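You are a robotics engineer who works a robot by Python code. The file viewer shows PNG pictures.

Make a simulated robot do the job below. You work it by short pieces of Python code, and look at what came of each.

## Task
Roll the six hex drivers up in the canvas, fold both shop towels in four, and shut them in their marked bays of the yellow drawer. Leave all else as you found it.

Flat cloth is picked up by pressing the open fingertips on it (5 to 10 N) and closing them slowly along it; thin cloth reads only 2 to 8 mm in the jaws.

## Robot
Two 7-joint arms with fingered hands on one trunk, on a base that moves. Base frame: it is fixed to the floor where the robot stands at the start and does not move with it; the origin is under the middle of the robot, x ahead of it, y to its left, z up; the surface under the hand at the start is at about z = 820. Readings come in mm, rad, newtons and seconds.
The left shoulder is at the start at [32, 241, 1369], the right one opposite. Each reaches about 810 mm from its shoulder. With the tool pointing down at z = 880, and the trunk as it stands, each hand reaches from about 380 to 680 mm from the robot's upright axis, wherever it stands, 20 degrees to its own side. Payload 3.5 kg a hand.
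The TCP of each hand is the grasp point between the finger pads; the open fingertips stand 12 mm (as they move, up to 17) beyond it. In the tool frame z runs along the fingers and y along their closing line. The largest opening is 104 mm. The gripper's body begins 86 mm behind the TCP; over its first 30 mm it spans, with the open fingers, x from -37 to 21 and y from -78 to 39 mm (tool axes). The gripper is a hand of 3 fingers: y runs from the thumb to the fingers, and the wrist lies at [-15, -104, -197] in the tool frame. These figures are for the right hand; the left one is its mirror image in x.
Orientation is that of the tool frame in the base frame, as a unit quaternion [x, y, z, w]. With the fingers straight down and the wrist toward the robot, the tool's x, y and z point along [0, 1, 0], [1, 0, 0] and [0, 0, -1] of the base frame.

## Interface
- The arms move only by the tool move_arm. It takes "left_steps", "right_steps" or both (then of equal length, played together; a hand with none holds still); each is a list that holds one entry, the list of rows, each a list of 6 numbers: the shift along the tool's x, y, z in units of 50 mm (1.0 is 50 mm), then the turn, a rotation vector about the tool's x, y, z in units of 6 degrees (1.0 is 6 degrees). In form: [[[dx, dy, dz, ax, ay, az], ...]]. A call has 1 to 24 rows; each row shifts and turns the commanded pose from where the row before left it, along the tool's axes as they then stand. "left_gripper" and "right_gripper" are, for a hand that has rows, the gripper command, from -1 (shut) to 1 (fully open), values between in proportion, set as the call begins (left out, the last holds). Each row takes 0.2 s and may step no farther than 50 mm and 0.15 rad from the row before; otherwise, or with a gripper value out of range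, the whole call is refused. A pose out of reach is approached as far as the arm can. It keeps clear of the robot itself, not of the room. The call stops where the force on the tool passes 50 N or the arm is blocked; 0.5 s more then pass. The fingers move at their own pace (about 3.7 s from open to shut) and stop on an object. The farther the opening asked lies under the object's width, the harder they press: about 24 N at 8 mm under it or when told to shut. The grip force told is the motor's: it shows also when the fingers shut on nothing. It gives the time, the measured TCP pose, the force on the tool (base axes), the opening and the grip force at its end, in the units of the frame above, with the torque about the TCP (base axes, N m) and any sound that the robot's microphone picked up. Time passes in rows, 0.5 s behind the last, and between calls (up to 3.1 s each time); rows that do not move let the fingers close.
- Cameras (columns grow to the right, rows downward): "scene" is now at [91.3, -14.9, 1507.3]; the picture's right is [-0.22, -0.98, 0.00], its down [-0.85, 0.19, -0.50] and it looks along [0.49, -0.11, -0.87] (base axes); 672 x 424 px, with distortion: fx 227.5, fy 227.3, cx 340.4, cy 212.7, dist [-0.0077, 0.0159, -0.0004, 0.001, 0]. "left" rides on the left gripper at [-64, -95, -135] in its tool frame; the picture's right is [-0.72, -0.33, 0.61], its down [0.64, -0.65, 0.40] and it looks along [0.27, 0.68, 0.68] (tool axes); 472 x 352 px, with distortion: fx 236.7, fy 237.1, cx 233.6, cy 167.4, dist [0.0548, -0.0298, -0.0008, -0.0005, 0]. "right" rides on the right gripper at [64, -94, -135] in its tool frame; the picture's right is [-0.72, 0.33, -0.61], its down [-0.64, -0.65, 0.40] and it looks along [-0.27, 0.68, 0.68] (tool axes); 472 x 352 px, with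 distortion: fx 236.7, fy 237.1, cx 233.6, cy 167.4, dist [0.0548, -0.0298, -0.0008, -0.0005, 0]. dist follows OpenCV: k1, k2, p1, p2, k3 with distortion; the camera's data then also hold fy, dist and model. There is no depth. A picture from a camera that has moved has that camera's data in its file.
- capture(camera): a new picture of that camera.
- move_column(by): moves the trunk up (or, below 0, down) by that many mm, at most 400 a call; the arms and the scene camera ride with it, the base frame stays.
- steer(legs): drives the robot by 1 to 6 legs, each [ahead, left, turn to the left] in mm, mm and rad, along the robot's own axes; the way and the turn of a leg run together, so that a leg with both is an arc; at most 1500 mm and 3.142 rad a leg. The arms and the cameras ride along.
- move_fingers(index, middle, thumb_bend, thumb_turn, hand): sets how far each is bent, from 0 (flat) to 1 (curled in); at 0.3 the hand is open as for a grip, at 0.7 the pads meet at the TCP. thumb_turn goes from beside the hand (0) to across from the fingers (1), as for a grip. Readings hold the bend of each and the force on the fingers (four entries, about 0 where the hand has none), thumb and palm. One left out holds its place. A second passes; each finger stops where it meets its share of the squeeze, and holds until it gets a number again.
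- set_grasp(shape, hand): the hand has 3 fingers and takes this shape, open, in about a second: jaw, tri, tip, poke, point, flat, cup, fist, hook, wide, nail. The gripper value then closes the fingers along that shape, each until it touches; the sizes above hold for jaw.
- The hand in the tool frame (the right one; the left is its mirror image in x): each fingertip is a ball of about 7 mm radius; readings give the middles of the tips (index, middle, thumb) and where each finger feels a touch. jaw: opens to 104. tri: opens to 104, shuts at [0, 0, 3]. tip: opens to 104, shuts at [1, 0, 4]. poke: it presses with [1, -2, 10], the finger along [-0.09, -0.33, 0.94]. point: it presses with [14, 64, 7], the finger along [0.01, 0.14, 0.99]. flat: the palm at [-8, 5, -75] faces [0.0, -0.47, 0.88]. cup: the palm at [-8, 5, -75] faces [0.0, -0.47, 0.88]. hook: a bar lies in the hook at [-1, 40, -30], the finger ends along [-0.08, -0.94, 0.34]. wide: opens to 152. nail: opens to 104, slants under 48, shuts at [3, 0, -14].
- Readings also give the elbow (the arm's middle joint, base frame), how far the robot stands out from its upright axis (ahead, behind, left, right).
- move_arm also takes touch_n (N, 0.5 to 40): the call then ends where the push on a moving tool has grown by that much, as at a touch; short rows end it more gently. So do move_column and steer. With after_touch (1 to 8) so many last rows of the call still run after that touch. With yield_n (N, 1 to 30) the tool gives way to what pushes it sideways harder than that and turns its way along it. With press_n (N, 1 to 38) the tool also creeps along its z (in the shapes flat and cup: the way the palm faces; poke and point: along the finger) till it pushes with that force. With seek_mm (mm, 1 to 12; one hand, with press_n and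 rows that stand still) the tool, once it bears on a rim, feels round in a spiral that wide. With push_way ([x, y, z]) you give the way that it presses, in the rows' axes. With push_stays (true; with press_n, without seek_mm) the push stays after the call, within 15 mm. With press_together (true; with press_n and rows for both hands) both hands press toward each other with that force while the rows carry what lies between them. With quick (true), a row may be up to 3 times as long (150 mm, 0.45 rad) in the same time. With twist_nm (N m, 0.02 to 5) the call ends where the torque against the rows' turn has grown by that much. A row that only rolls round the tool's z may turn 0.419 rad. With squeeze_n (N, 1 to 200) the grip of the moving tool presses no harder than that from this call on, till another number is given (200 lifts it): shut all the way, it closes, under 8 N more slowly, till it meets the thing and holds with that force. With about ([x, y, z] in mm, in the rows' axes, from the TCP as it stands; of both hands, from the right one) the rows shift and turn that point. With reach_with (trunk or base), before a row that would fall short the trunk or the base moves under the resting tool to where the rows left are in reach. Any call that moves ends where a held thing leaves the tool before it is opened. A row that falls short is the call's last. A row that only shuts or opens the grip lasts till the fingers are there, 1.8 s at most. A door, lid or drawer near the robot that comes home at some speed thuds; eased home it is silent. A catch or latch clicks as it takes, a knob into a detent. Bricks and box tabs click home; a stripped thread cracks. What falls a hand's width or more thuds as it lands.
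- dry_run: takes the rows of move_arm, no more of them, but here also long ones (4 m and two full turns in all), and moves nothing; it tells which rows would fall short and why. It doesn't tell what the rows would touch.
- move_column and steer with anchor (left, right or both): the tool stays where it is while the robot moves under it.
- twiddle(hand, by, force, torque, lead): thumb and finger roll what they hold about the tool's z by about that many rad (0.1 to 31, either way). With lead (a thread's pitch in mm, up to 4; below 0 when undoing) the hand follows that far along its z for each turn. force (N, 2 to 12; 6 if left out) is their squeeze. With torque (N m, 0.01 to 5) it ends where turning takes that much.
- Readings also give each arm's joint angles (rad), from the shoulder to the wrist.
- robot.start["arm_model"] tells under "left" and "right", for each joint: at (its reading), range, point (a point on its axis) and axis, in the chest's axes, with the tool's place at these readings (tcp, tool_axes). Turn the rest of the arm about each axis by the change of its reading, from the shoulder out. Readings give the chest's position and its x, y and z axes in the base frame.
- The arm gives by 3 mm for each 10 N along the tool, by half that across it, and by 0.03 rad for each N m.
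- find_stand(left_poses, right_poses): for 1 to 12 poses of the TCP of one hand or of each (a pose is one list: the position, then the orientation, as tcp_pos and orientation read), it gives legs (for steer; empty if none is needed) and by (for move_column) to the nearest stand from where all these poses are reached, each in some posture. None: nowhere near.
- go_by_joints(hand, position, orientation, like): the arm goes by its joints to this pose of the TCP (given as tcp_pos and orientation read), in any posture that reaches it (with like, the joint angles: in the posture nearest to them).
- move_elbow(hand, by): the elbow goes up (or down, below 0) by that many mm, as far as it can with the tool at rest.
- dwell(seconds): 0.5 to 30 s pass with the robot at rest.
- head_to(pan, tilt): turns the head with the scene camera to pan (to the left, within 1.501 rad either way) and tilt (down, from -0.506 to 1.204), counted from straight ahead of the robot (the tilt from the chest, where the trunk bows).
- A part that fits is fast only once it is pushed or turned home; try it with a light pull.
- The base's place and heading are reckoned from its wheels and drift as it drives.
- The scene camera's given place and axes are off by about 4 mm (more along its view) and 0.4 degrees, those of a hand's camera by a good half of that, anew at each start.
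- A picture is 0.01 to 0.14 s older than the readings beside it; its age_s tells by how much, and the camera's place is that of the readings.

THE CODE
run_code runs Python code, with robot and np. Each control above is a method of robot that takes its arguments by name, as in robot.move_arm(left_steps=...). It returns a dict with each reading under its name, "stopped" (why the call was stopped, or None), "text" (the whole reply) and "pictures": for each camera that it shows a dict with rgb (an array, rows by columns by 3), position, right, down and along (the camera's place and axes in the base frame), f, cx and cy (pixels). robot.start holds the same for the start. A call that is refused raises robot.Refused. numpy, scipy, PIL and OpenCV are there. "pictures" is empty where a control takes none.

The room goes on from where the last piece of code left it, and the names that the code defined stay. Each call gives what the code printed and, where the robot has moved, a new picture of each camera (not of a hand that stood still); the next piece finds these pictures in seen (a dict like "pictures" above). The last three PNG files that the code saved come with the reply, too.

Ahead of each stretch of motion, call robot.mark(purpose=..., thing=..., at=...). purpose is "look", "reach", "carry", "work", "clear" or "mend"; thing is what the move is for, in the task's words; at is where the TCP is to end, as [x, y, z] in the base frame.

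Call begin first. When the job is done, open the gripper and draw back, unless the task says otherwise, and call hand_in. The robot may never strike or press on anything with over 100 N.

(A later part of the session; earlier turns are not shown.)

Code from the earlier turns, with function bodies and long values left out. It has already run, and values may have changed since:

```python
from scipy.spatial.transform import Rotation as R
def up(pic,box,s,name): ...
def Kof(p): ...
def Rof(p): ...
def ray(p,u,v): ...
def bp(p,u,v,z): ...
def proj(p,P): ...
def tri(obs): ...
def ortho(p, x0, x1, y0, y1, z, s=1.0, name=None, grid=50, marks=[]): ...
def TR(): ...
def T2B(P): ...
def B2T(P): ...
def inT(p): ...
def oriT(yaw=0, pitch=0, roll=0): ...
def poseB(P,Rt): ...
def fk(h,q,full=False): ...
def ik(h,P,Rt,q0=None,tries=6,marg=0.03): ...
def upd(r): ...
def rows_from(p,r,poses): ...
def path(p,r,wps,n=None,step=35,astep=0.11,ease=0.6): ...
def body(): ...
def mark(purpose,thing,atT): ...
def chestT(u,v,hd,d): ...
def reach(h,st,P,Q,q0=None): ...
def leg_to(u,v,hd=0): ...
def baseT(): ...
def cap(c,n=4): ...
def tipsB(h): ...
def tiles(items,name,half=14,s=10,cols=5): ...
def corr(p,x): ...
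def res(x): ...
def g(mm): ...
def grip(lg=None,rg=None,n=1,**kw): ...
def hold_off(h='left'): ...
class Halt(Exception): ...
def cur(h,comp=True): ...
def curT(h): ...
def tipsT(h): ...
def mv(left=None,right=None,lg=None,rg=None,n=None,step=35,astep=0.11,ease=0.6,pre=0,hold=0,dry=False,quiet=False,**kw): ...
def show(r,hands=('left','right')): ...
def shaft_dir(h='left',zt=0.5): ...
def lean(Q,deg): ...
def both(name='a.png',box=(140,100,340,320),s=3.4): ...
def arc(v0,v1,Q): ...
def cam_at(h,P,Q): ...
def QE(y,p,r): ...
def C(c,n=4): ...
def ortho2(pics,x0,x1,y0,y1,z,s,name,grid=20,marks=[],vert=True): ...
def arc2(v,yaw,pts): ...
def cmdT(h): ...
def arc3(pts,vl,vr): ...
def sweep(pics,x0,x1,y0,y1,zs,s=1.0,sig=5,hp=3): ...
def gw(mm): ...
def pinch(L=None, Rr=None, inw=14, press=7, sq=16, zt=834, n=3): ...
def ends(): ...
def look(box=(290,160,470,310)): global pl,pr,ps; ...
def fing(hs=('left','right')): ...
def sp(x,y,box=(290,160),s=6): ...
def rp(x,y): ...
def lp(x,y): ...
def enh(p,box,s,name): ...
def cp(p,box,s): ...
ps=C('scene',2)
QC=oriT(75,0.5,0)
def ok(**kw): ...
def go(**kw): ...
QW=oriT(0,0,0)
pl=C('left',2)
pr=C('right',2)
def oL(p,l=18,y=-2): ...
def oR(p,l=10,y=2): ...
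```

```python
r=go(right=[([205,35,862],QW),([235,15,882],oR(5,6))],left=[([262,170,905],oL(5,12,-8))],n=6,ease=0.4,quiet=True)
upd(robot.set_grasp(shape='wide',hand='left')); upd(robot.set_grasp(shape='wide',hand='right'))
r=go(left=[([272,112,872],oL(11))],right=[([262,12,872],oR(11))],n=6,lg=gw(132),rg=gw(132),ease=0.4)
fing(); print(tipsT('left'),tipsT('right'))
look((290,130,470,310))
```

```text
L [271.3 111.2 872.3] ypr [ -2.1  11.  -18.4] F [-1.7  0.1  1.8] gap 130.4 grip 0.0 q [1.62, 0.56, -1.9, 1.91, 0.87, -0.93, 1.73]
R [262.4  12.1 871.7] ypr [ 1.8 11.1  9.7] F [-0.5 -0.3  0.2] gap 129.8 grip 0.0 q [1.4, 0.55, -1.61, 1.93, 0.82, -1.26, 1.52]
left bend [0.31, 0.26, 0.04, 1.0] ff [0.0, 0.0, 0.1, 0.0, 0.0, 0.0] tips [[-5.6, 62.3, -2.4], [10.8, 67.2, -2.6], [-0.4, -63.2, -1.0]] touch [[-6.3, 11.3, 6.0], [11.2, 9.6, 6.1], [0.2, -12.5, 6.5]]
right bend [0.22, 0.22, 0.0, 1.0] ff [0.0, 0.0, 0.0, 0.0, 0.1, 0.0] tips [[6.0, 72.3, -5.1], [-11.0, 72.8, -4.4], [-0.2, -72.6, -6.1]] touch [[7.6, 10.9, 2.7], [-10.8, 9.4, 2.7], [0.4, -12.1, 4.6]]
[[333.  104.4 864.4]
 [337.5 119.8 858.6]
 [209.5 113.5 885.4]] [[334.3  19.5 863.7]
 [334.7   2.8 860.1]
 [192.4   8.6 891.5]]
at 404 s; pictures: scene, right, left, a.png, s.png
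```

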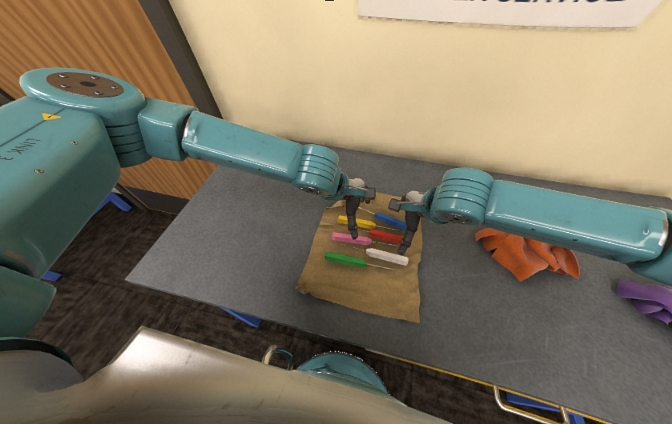

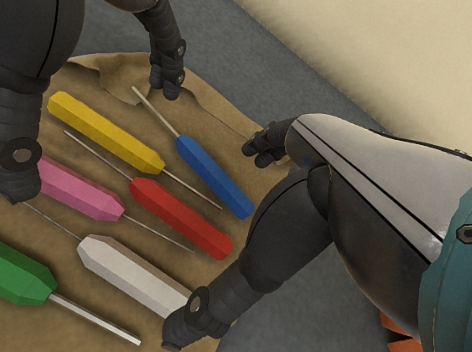

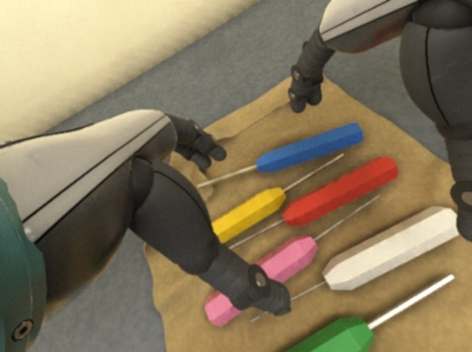

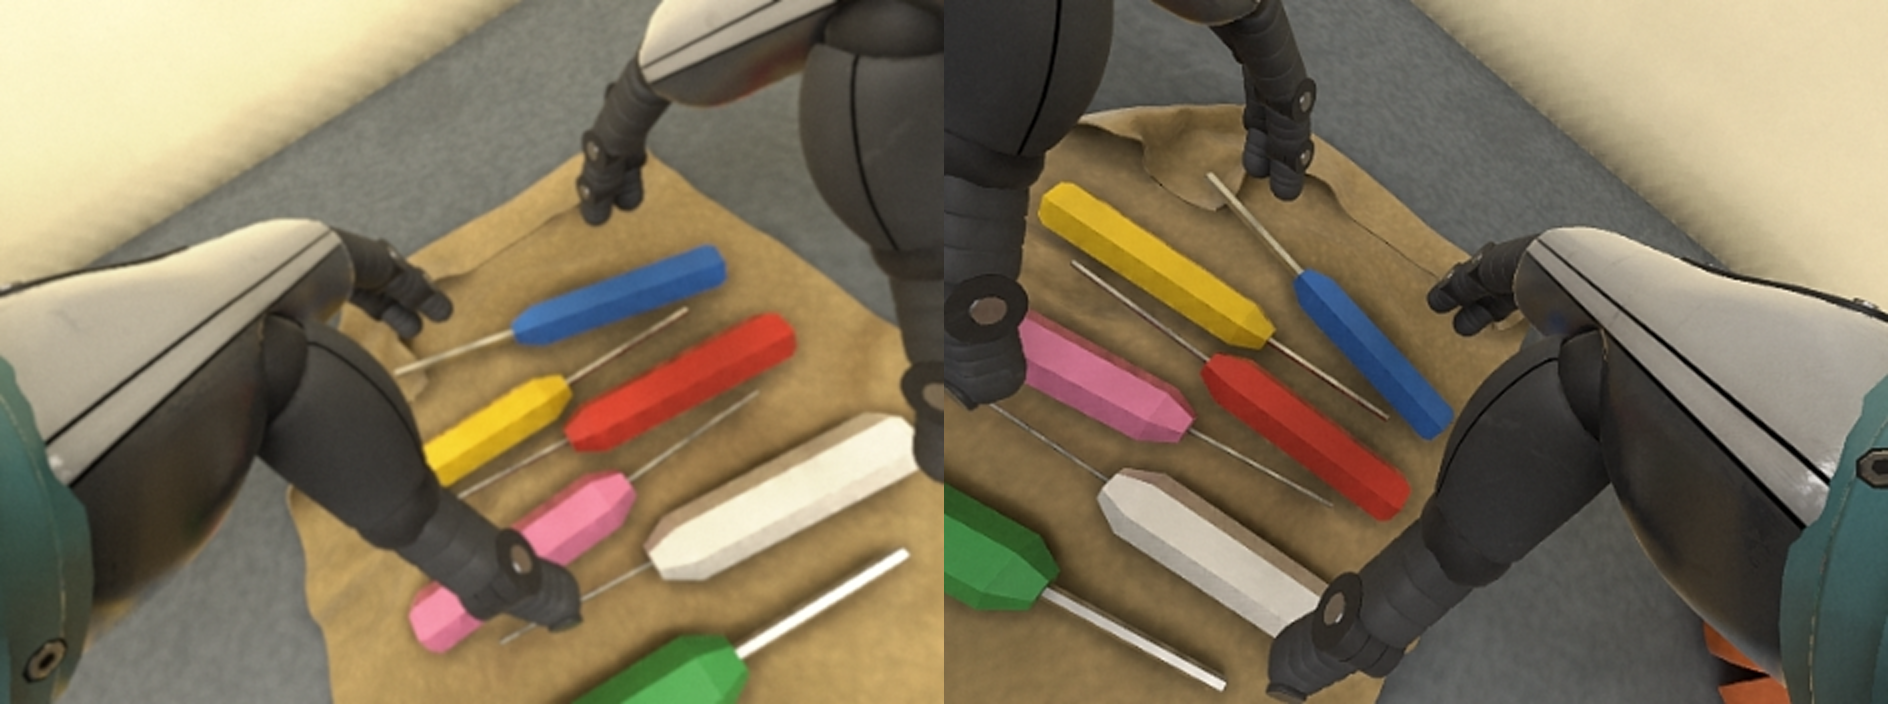

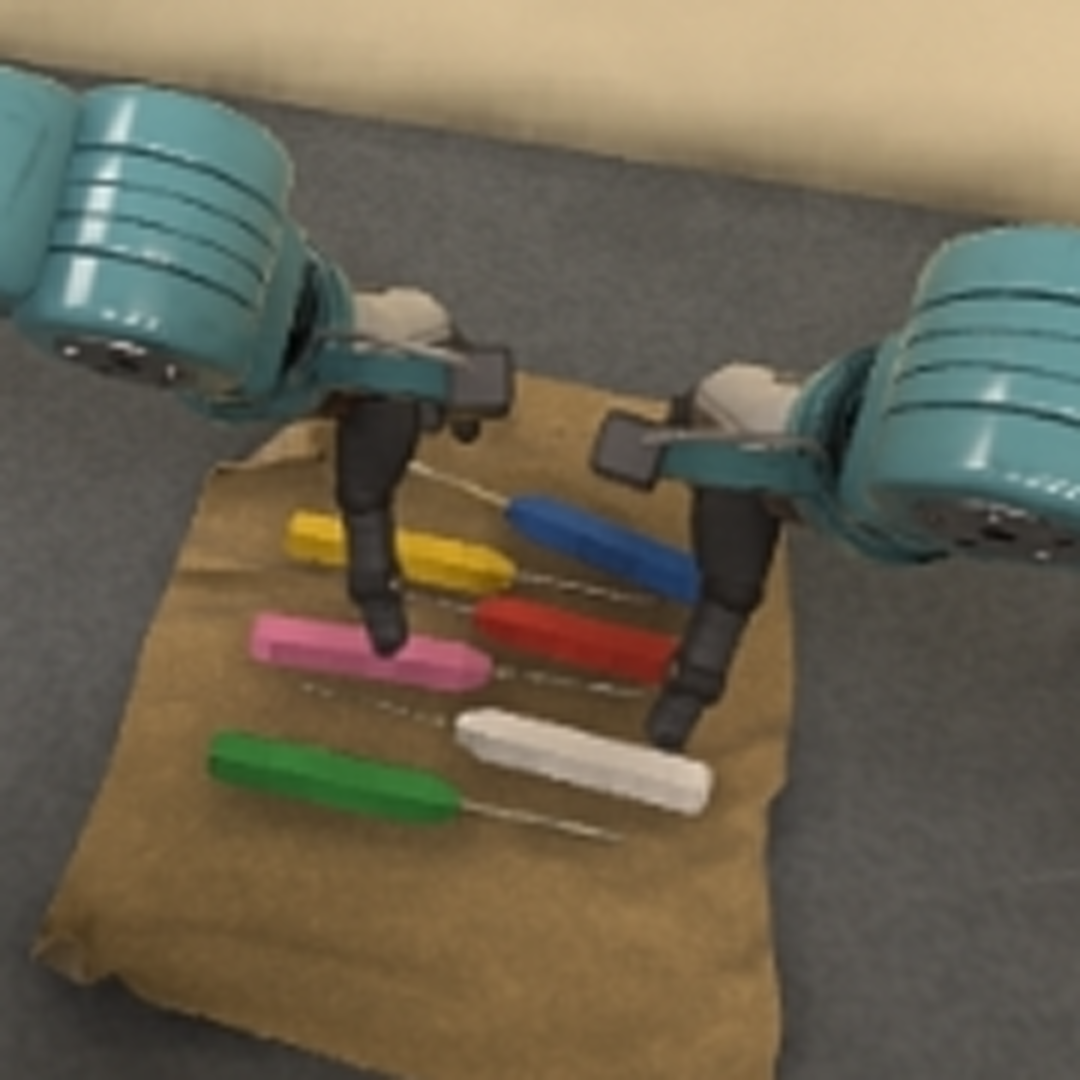

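```python
mark('mend','hex drivers',[222,62,845])
r=go(left=[([275,109,846],oL(11,15))],right=[([261,17,843.7],oR(11))],n=4,ease=0.4,quiet=True); fing(); print(tipsT('left'),tipsT('right'))
r=go(left=[([255,109,845.5],oL(11,15)),([218,112,845.5],oL(11,15))],right=[([257,17,843.7],oR(11)),([222,17,843.7],oR(11))],n=10,ease=0.3)
print(tipsT('left'),tipsT('right'))
look((290,150,470,330))
```

```text
left bend [0.22, 0.22, 0.0, 1.0] ff [0.0, 0.0, 0.0, 0.1, 0.1, 0.0] tips [[-5.6, 71.9, -5.7], [11.4, 73.3, -5.9], [0.1, -74.2, -7.0]] touch [[-6.3, 11.3, 6.0], [11.2, 9.6, 6.1], [0.2, -12.5, 6.5]]
right bend [0.22, 0.22, 0.0, 1.0] ff [0.1, 0.0, 0.1, 0.0, 0.0, 0.1] tips [[5.3, 72.1, -5.5], [-11.0, 72.8, -4.4], [-0.2, -72.6, -6.1]] touch [[7.6, 10.9, 2.7], [-10.8, 9.4, 2.7], [0.4, -12.1, 4.6]]
[[346.9 103.1 838.1]
 [348.  119.5 833.7]
 [203.8 113.8 866. ]] [[332.6  23.2 835.6]
 [333.    7.4 831.7]
 [190.7  13.2 862.9]]
L [218.8 112.1 845.9] ypr [ -2.   10.9 -15. ] F [-2.3  0.7  1.6] gap 132.1 grip 0.0 q [1.57, 0.54, -1.95, 2.06, 0.71, -1.06, 1.89]
R [222.2  16.9 843.7] ypr [ 1.9 10.6 10.4] F [0.6 0.2 0.4] gap 132.1 grip 0.1 q [1.32, 0.56, -1.66, 2.04, 0.68, -1.29, 1.65]
[[290.5 105.7 839.1]
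 [291.7 122.1 834.7]
 [147.3 116.5 866.6]] [[294.1  23.4 836.6]
 [294.7   7.5 832.2]
 [152.   13.3 863. ]]
at 408 s; pictures: scene, right, left, a.png, s.png
```

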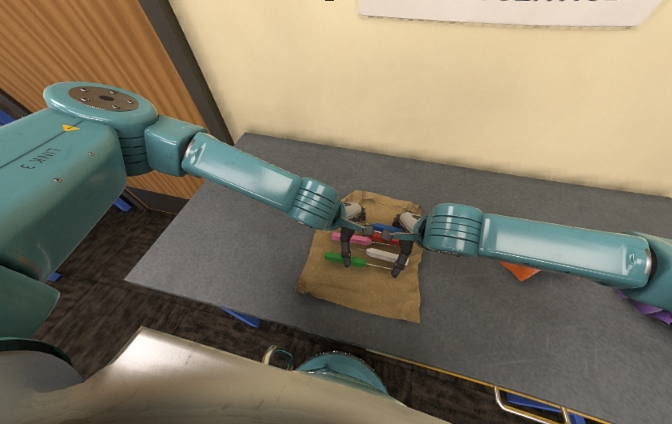

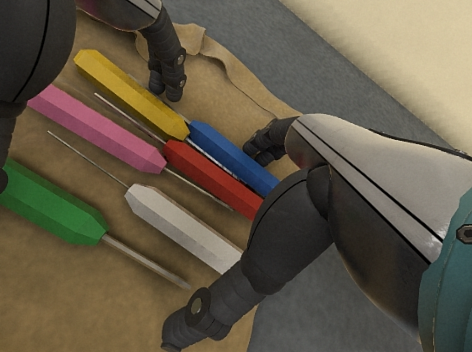

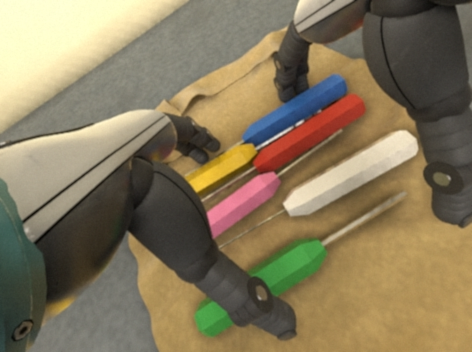

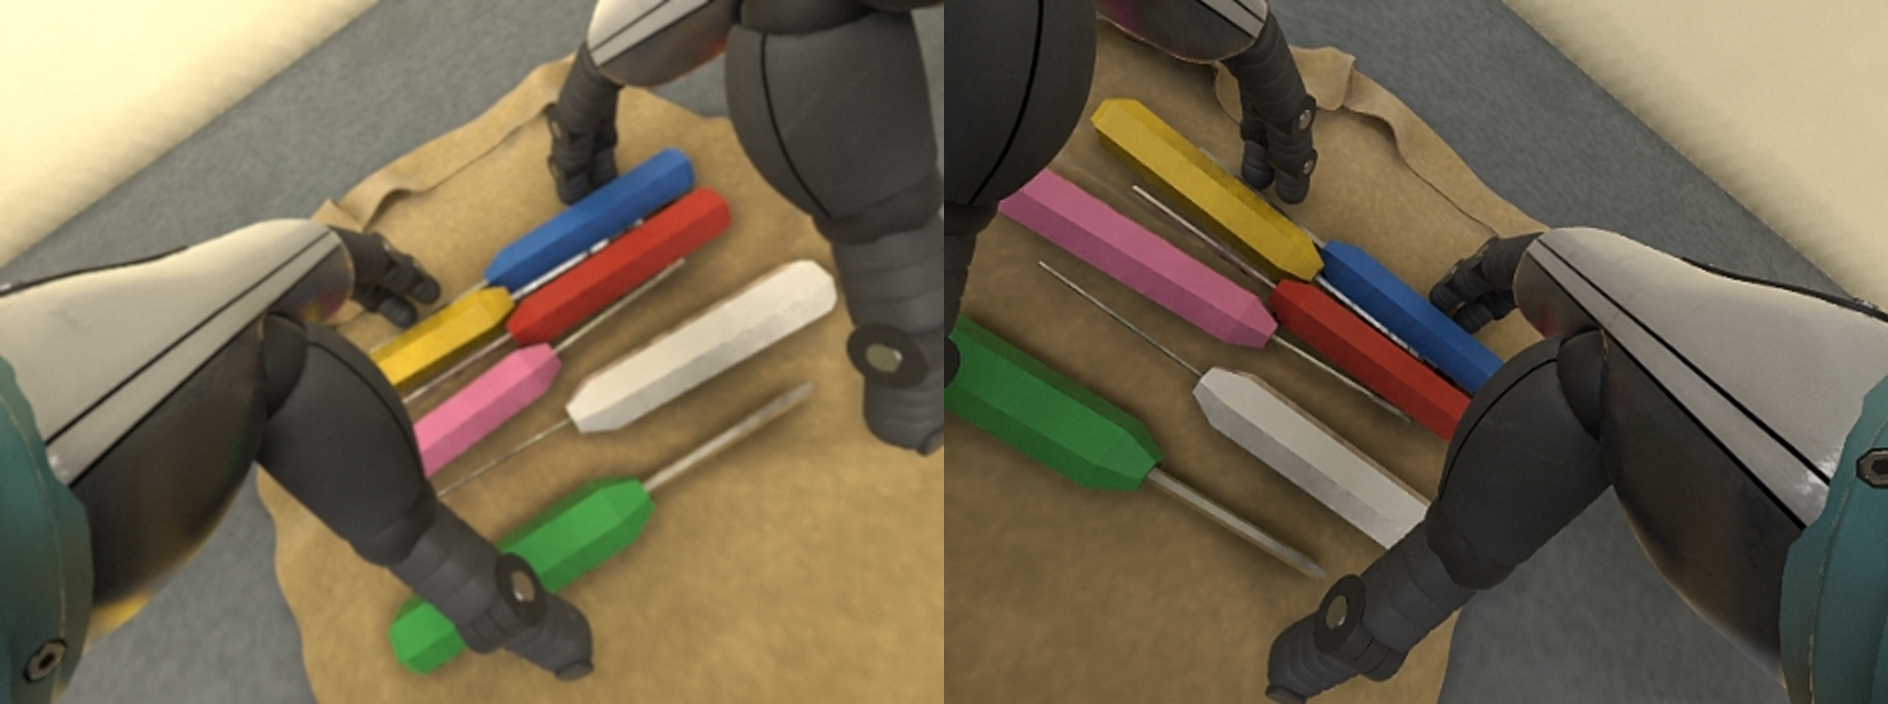

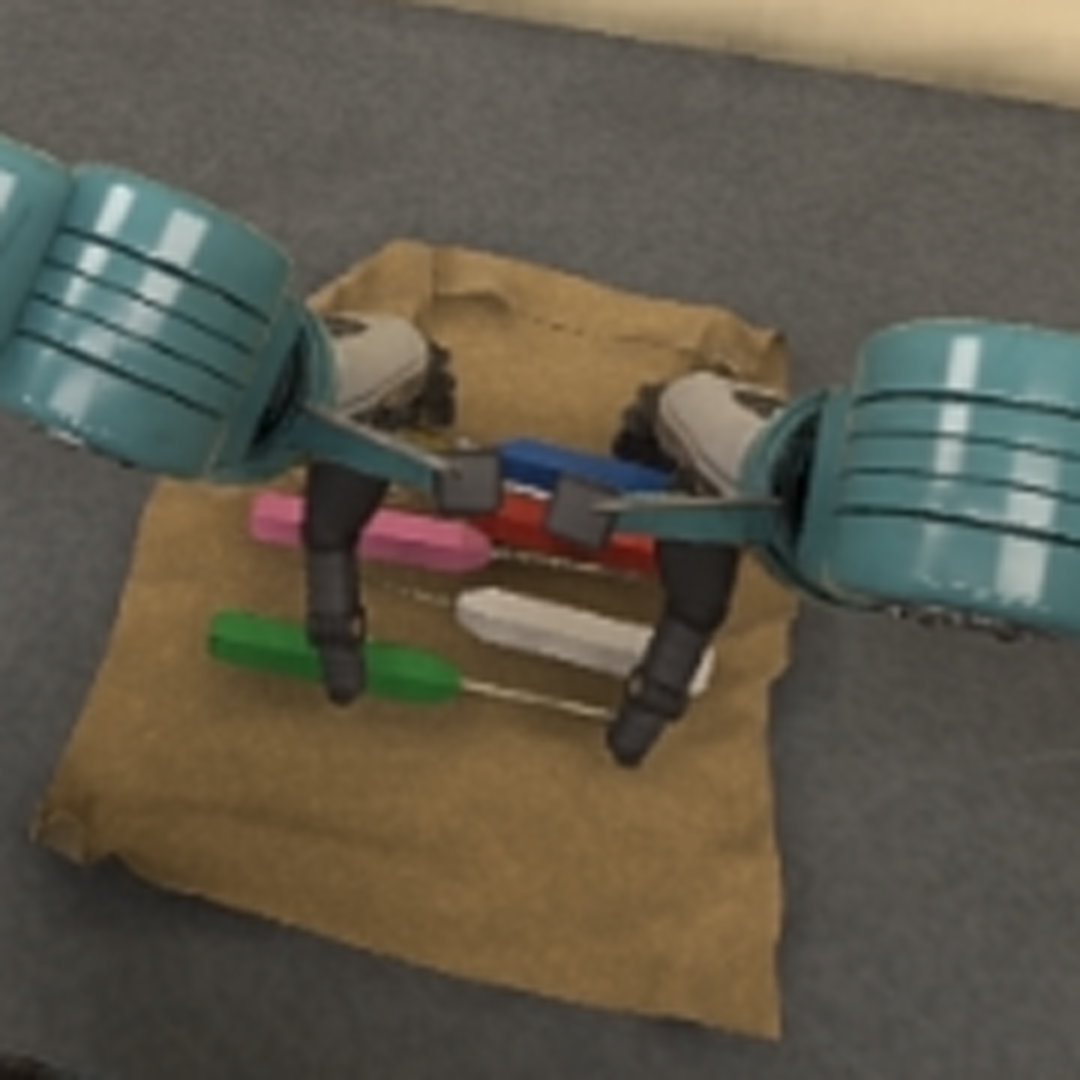

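```python
ortho2([pl,pr],110,320,-70,230,833,3,'o.png',grid=20)
ortho2([ps],20,440,-100,260,823,2.2,'o2.png')
```

```text
at 408 s; pictures: o.png, o2.png
```

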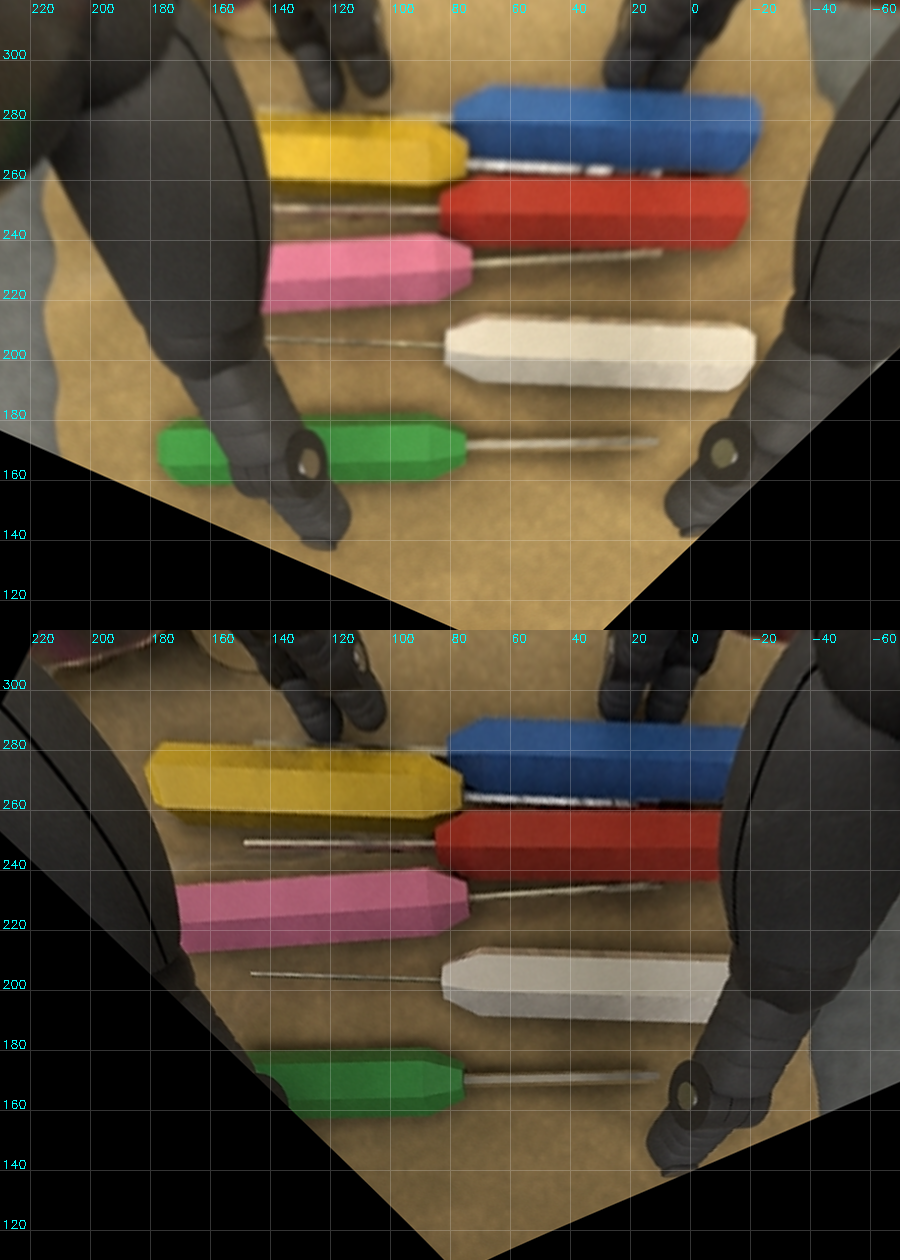

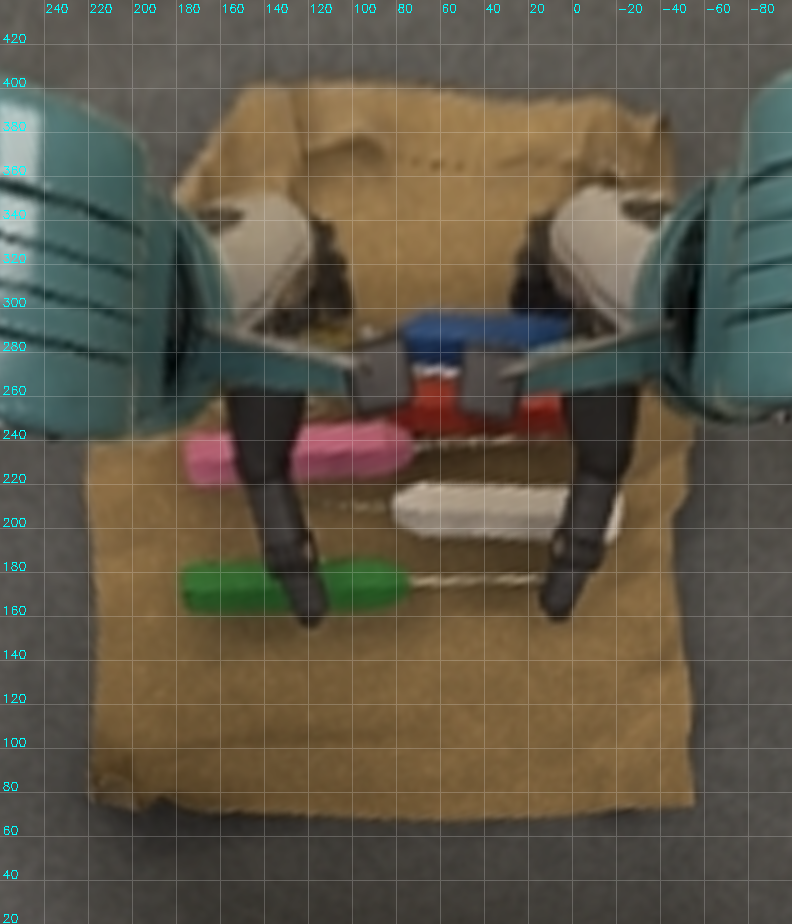

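```python
r=go(left=[([196,116,845.5],oL(11,15))],right=[([199,19,843.7],oR(11))],n=4,ease=0.2,quiet=True)
r=go(left=[([209,120,838],oL(0,14))],right=[([212,21,837],oR(0))],n=6,lg=gw(106),rg=gw(106),ease=0.2,quiet=True)
print(tipsT('left'),tipsT('right'))
r=grip(lg=-1,rg=-1,n=5,squeeze_n=10); fing()
look((290,150,470,330))
```

```text
[[268.2 111.6 838. ]
 [268.5 127.6 833.8]
 [147.1 121.5 837.8]] [[270.5  29.1 835.5]
 [270.5  13.2 830.4]
 [150.2  19.8 836.9]]
L [207.6 119.4 840.8] ypr [ -2.4  -0.5 -13.7] F [-1.8  0.6  2.7] gap 59.8 grip 9.7 q [1.5, 0.56, -2.0, 2.19, 0.35, -1.23, 2.04]
R [212.   20.9 837.6] ypr [ 1.9  0.5 10. ] F [ 2.  -0.4  0.6] gap 43.0 grip 9.8 q [1.26, 0.55, -1.73, 2.14, 0.38, -1.37, 1.78]
  > stopped in row 1 (right hand): the held thing left the tool; the commanded pose is now the measured one
left bend [0.5, 0.49, 0.45, 0.99] ff [5.2, 3.6, 0.1, 0.1, 9.3, 0.1] tips [[-6.4, 32.9, 4.5], [12.0, 35.4, 4.1], [0.3, -41.2, 2.5]] touch [[-6.7, 29.3, 2.5], [12.9, 32.1, 8.6], [0.6, -35.0, 4.6]]
right bend [0.48, 0.5, 0.6, 1.0] ff [6.0, 0.1, 0.1, 0.1, 4.6, 0.0] tips [[5.3, 36.2, 3.3], [-11.2, 33.1, 3.3], [-0.1, -15.9, -0.2]] touch [[7.3, 31.7, -0.3], None, [0.0, -10.3, 0.7]]
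at 417 s; pictures: scene, right, left, a.png, s.png
```

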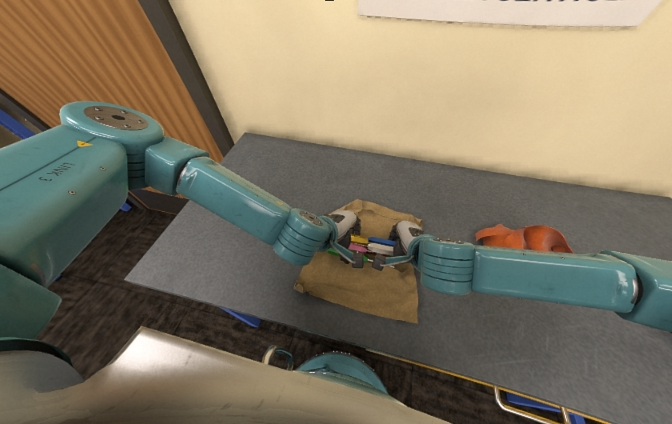

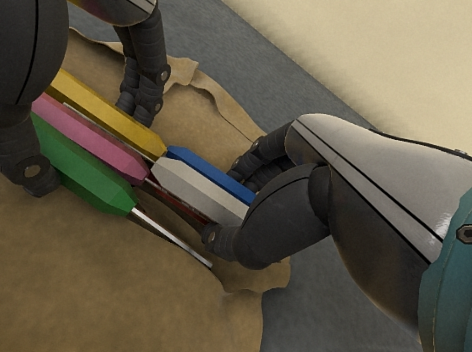

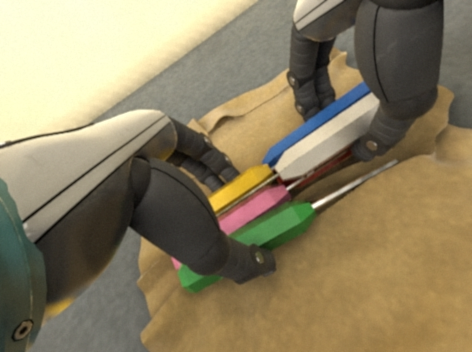

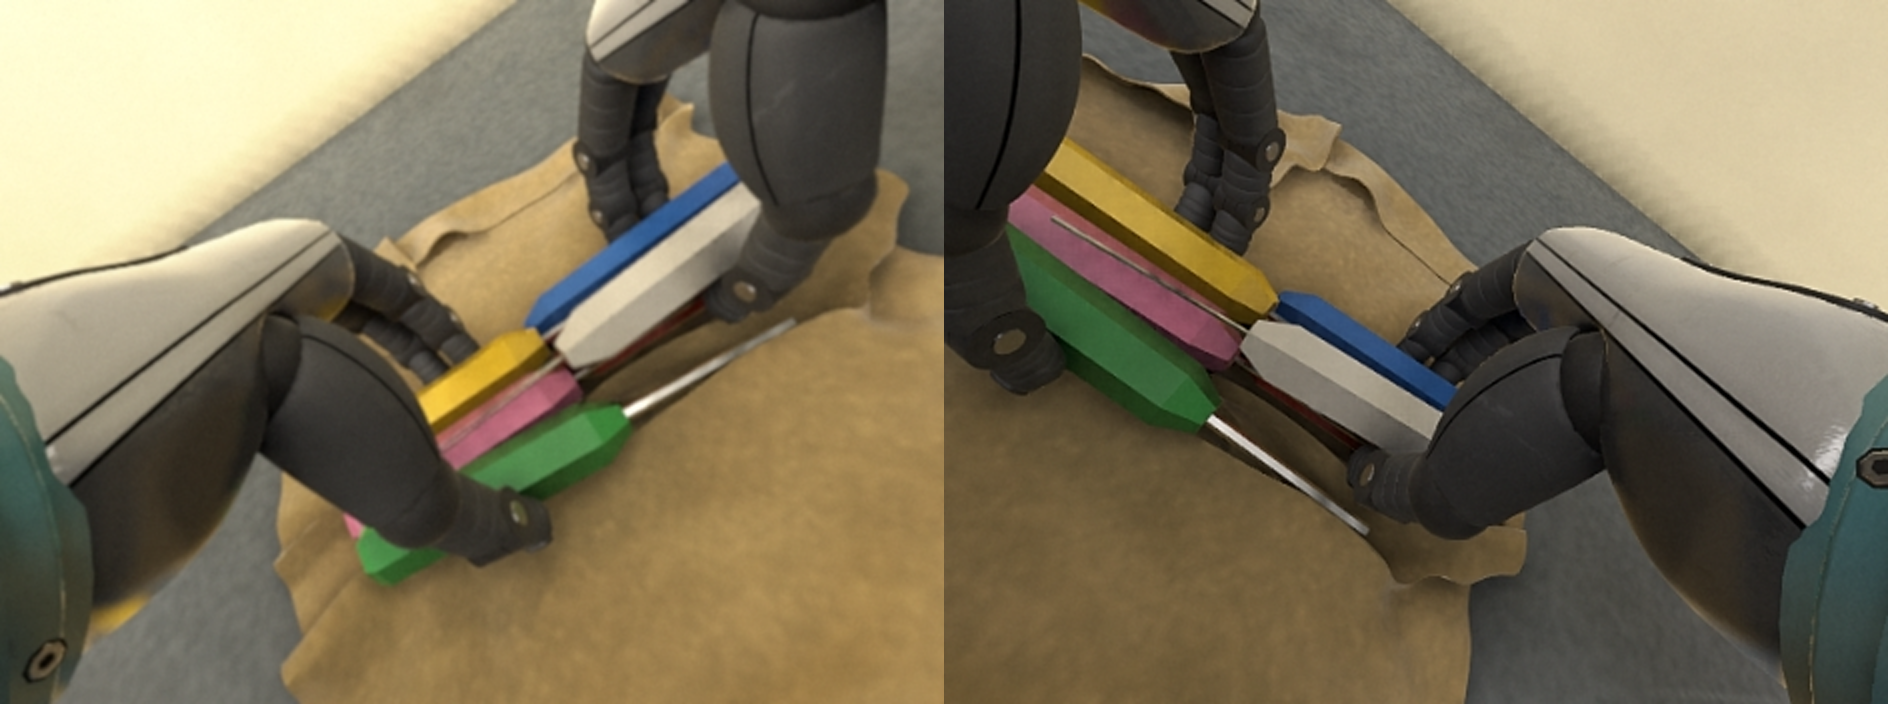

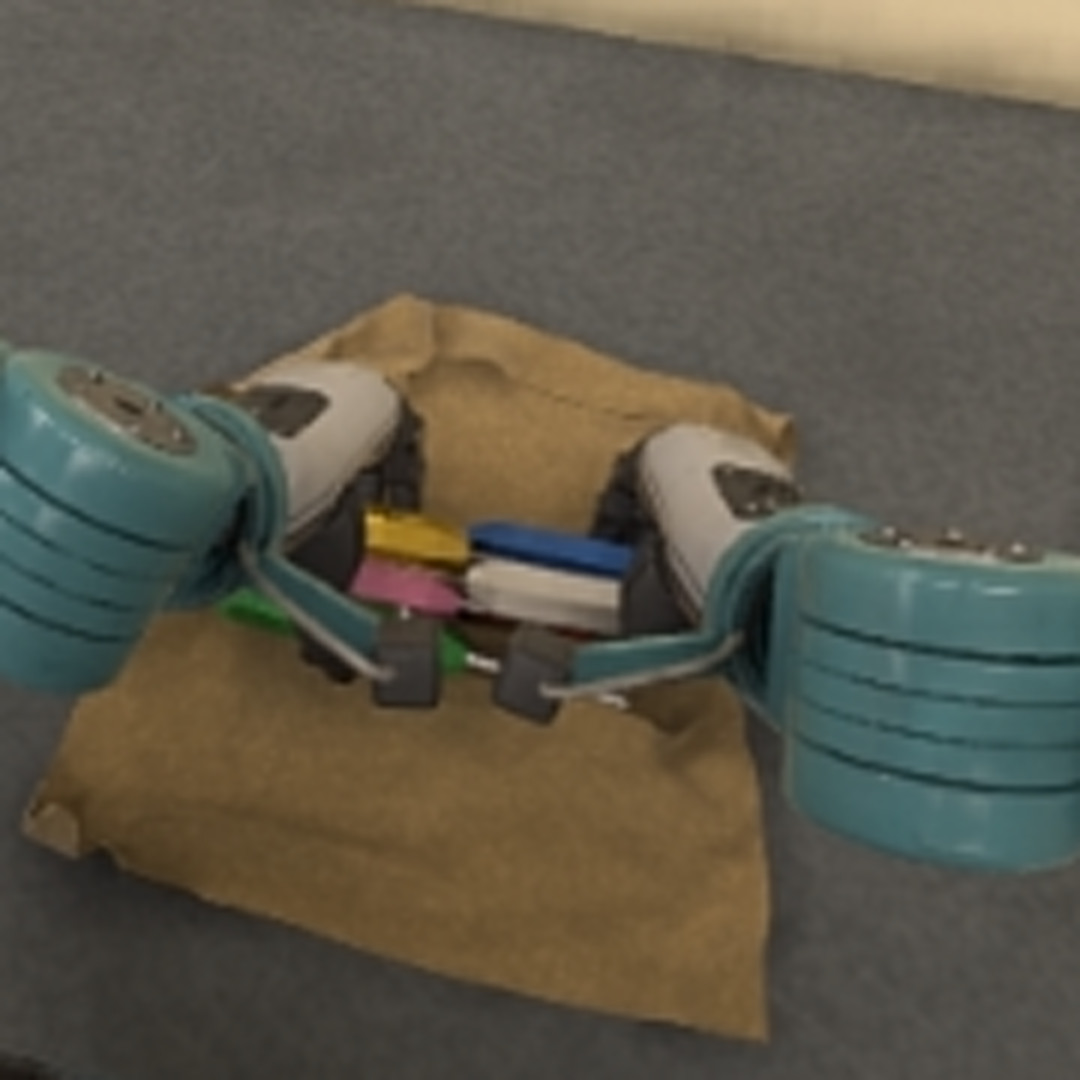

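```python
QL=curT('left')[1]; QR=curT('right')[1]; PL=curT('left')[0]; PR=curT('right')[0]
mark('clear','hex drivers',[200,70,890])
r=mv(left=[(PL,QL)],right=[(PR+[12,0,1],QR)],n=4,lg=gw(72),rg=gw(56),ease=0,quiet=True); fing()
r=go(left=[(PL+[0,4,30],QL),([185,190,895],oriT(-35,0,0))],right=[(PR+[12,-3,32],QR),([190,-35,895],oriT(40,0,0))],n=10,ease=0.4)
look((290,160,470,340))
ortho2([pl,pr],110,400,-70,230,833,2.6,'o.png',grid=20)
```

```text
left bend [0.42, 0.42, 0.41, 0.99] ff [0.0, 0.1, 0.0, 0.0, 0.0, 0.0] tips [[-6.0, 42.7, 3.7], [11.3, 44.4, 3.8], [-0.2, -46.4, 2.4]] touch [[-6.7, 29.3, 2.5], [12.9, 32.1, 8.6], [0.6, -35.0, 4.6]]
right bend [0.49, 0.49, 0.48, 1.0] ff [0.0, 0.0, 0.0, 0.0, 0.1, 0.1] tips [[6.1, 35.3, 4.2], [-11.1, 34.3, 2.9], [0.0, -37.4, 3.0]] touch [[7.3, 31.7, -0.3], None, [0.0, -10.3, 0.7]]
L [184.4 190.1 895.1] ypr [-35.2  -0.1  -0.1] F [-0.5  0.3 -0.4] gap 72.7 grip 0.1 q [1.87, 0.83, -2.2, 2.39, 0.56, -0.88, 1.36]
R [189.6 -33.9 894.6] ypr [39.6 -0.2  0.1] F [ 0.3  0.1 -1.1] gap 56.1 grip 0.1 q [1.54, 0.86, -1.82, 2.34, 0.67, -0.99, 1.06]
at 420 s; pictures: scene, right, left, a.png, s.png, o.png
```

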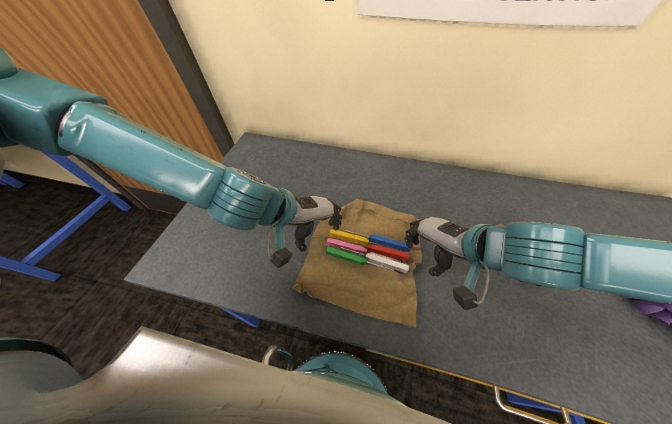

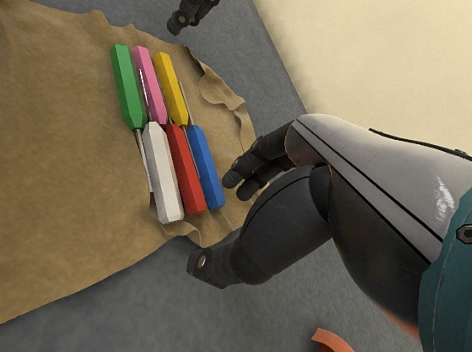

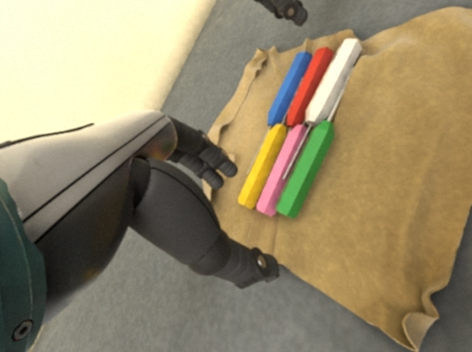

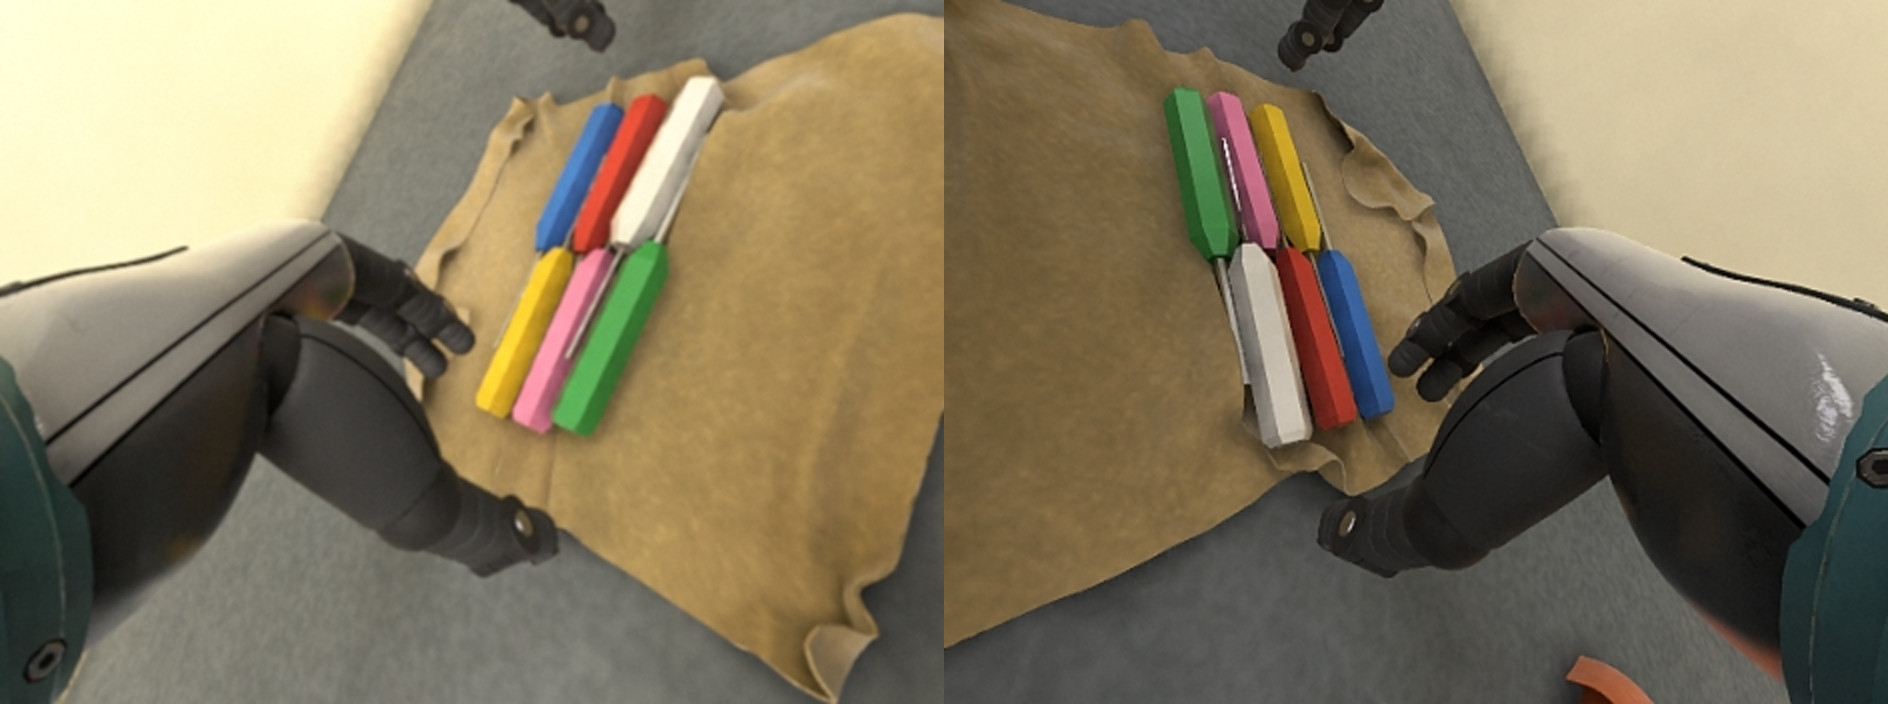

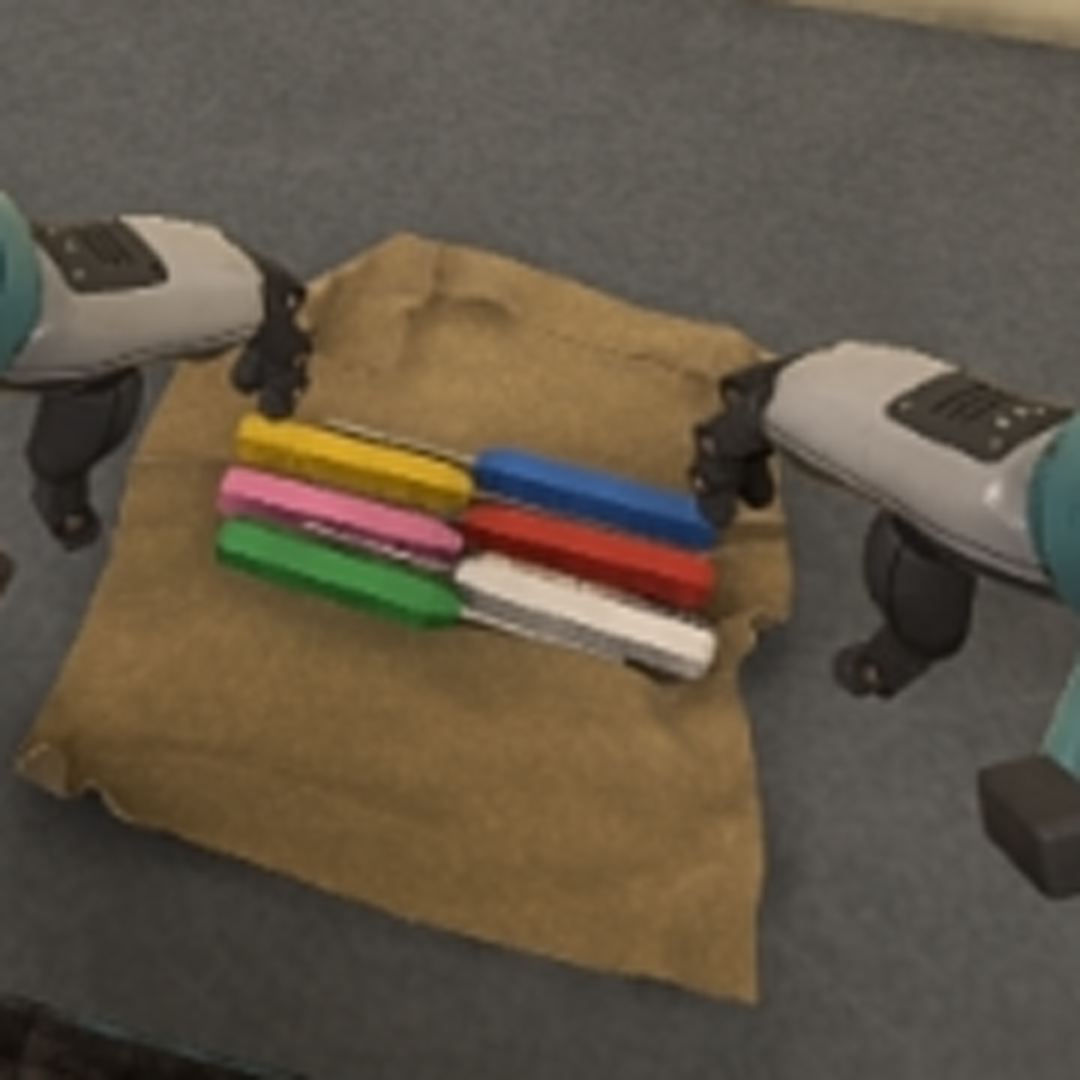

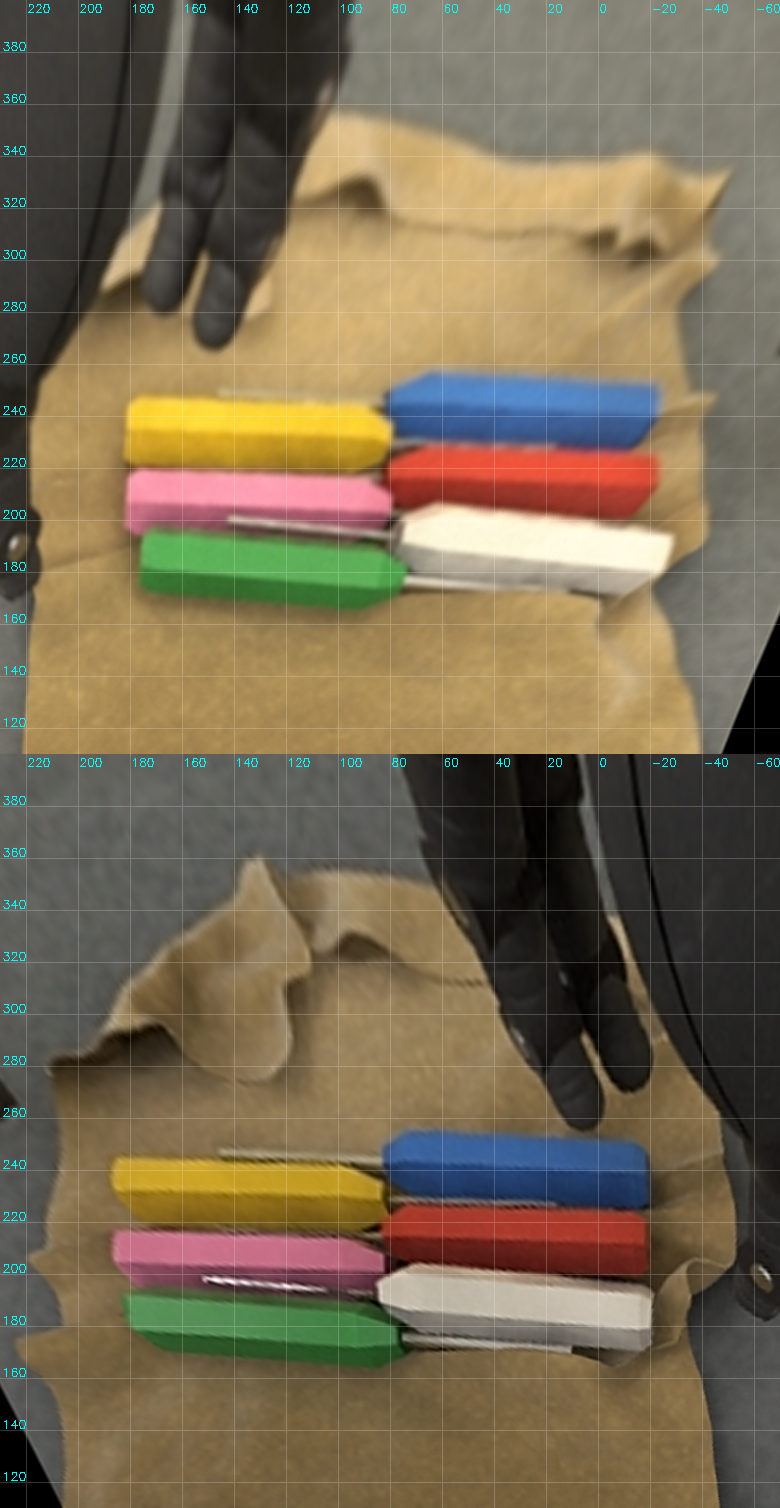

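```python
mark('work','canvas',[305,80,885])
r=go(left=[([240,185,898],oriT(-55,0,0)),([295,170,885],oriT(-75,0,0))],right=[([255,-28,898],oriT(60,0,0)),([315,-15,885],oriT(80,0,0))],n=9,lg=gw(50),rg=gw(44),ease=0.4)
pl=C('left',5); pr=C('right',5); ps=C('scene',5)
enh(pl,(140,130,380,350),4.5,'l.png'); enh(pr,(90,130,330,350),4.5,'r.png'); enh(ps,(310,170,450,270),8,'s.png')
```

```text
L [295.3 170.3 885.3] ypr [-74.8   0.3  -0.1] F [-0.6  0.2 -1.2] gap 49.6 grip 0.0 q [1.74, 0.66, -2.0, 1.66, 1.91, -0.57, -0.55]
R [314.6 -14.6 884.5] ypr [80.1  0.5  0.3] F [-0.7  0.6  0. ] gap 43.7 grip 0.2 q [1.59, 0.58, -1.78, 1.49, 1.91, -0.75, -0.69]
at 423 s; pictures: scene, right, left, l.png, r.png, s.png
```

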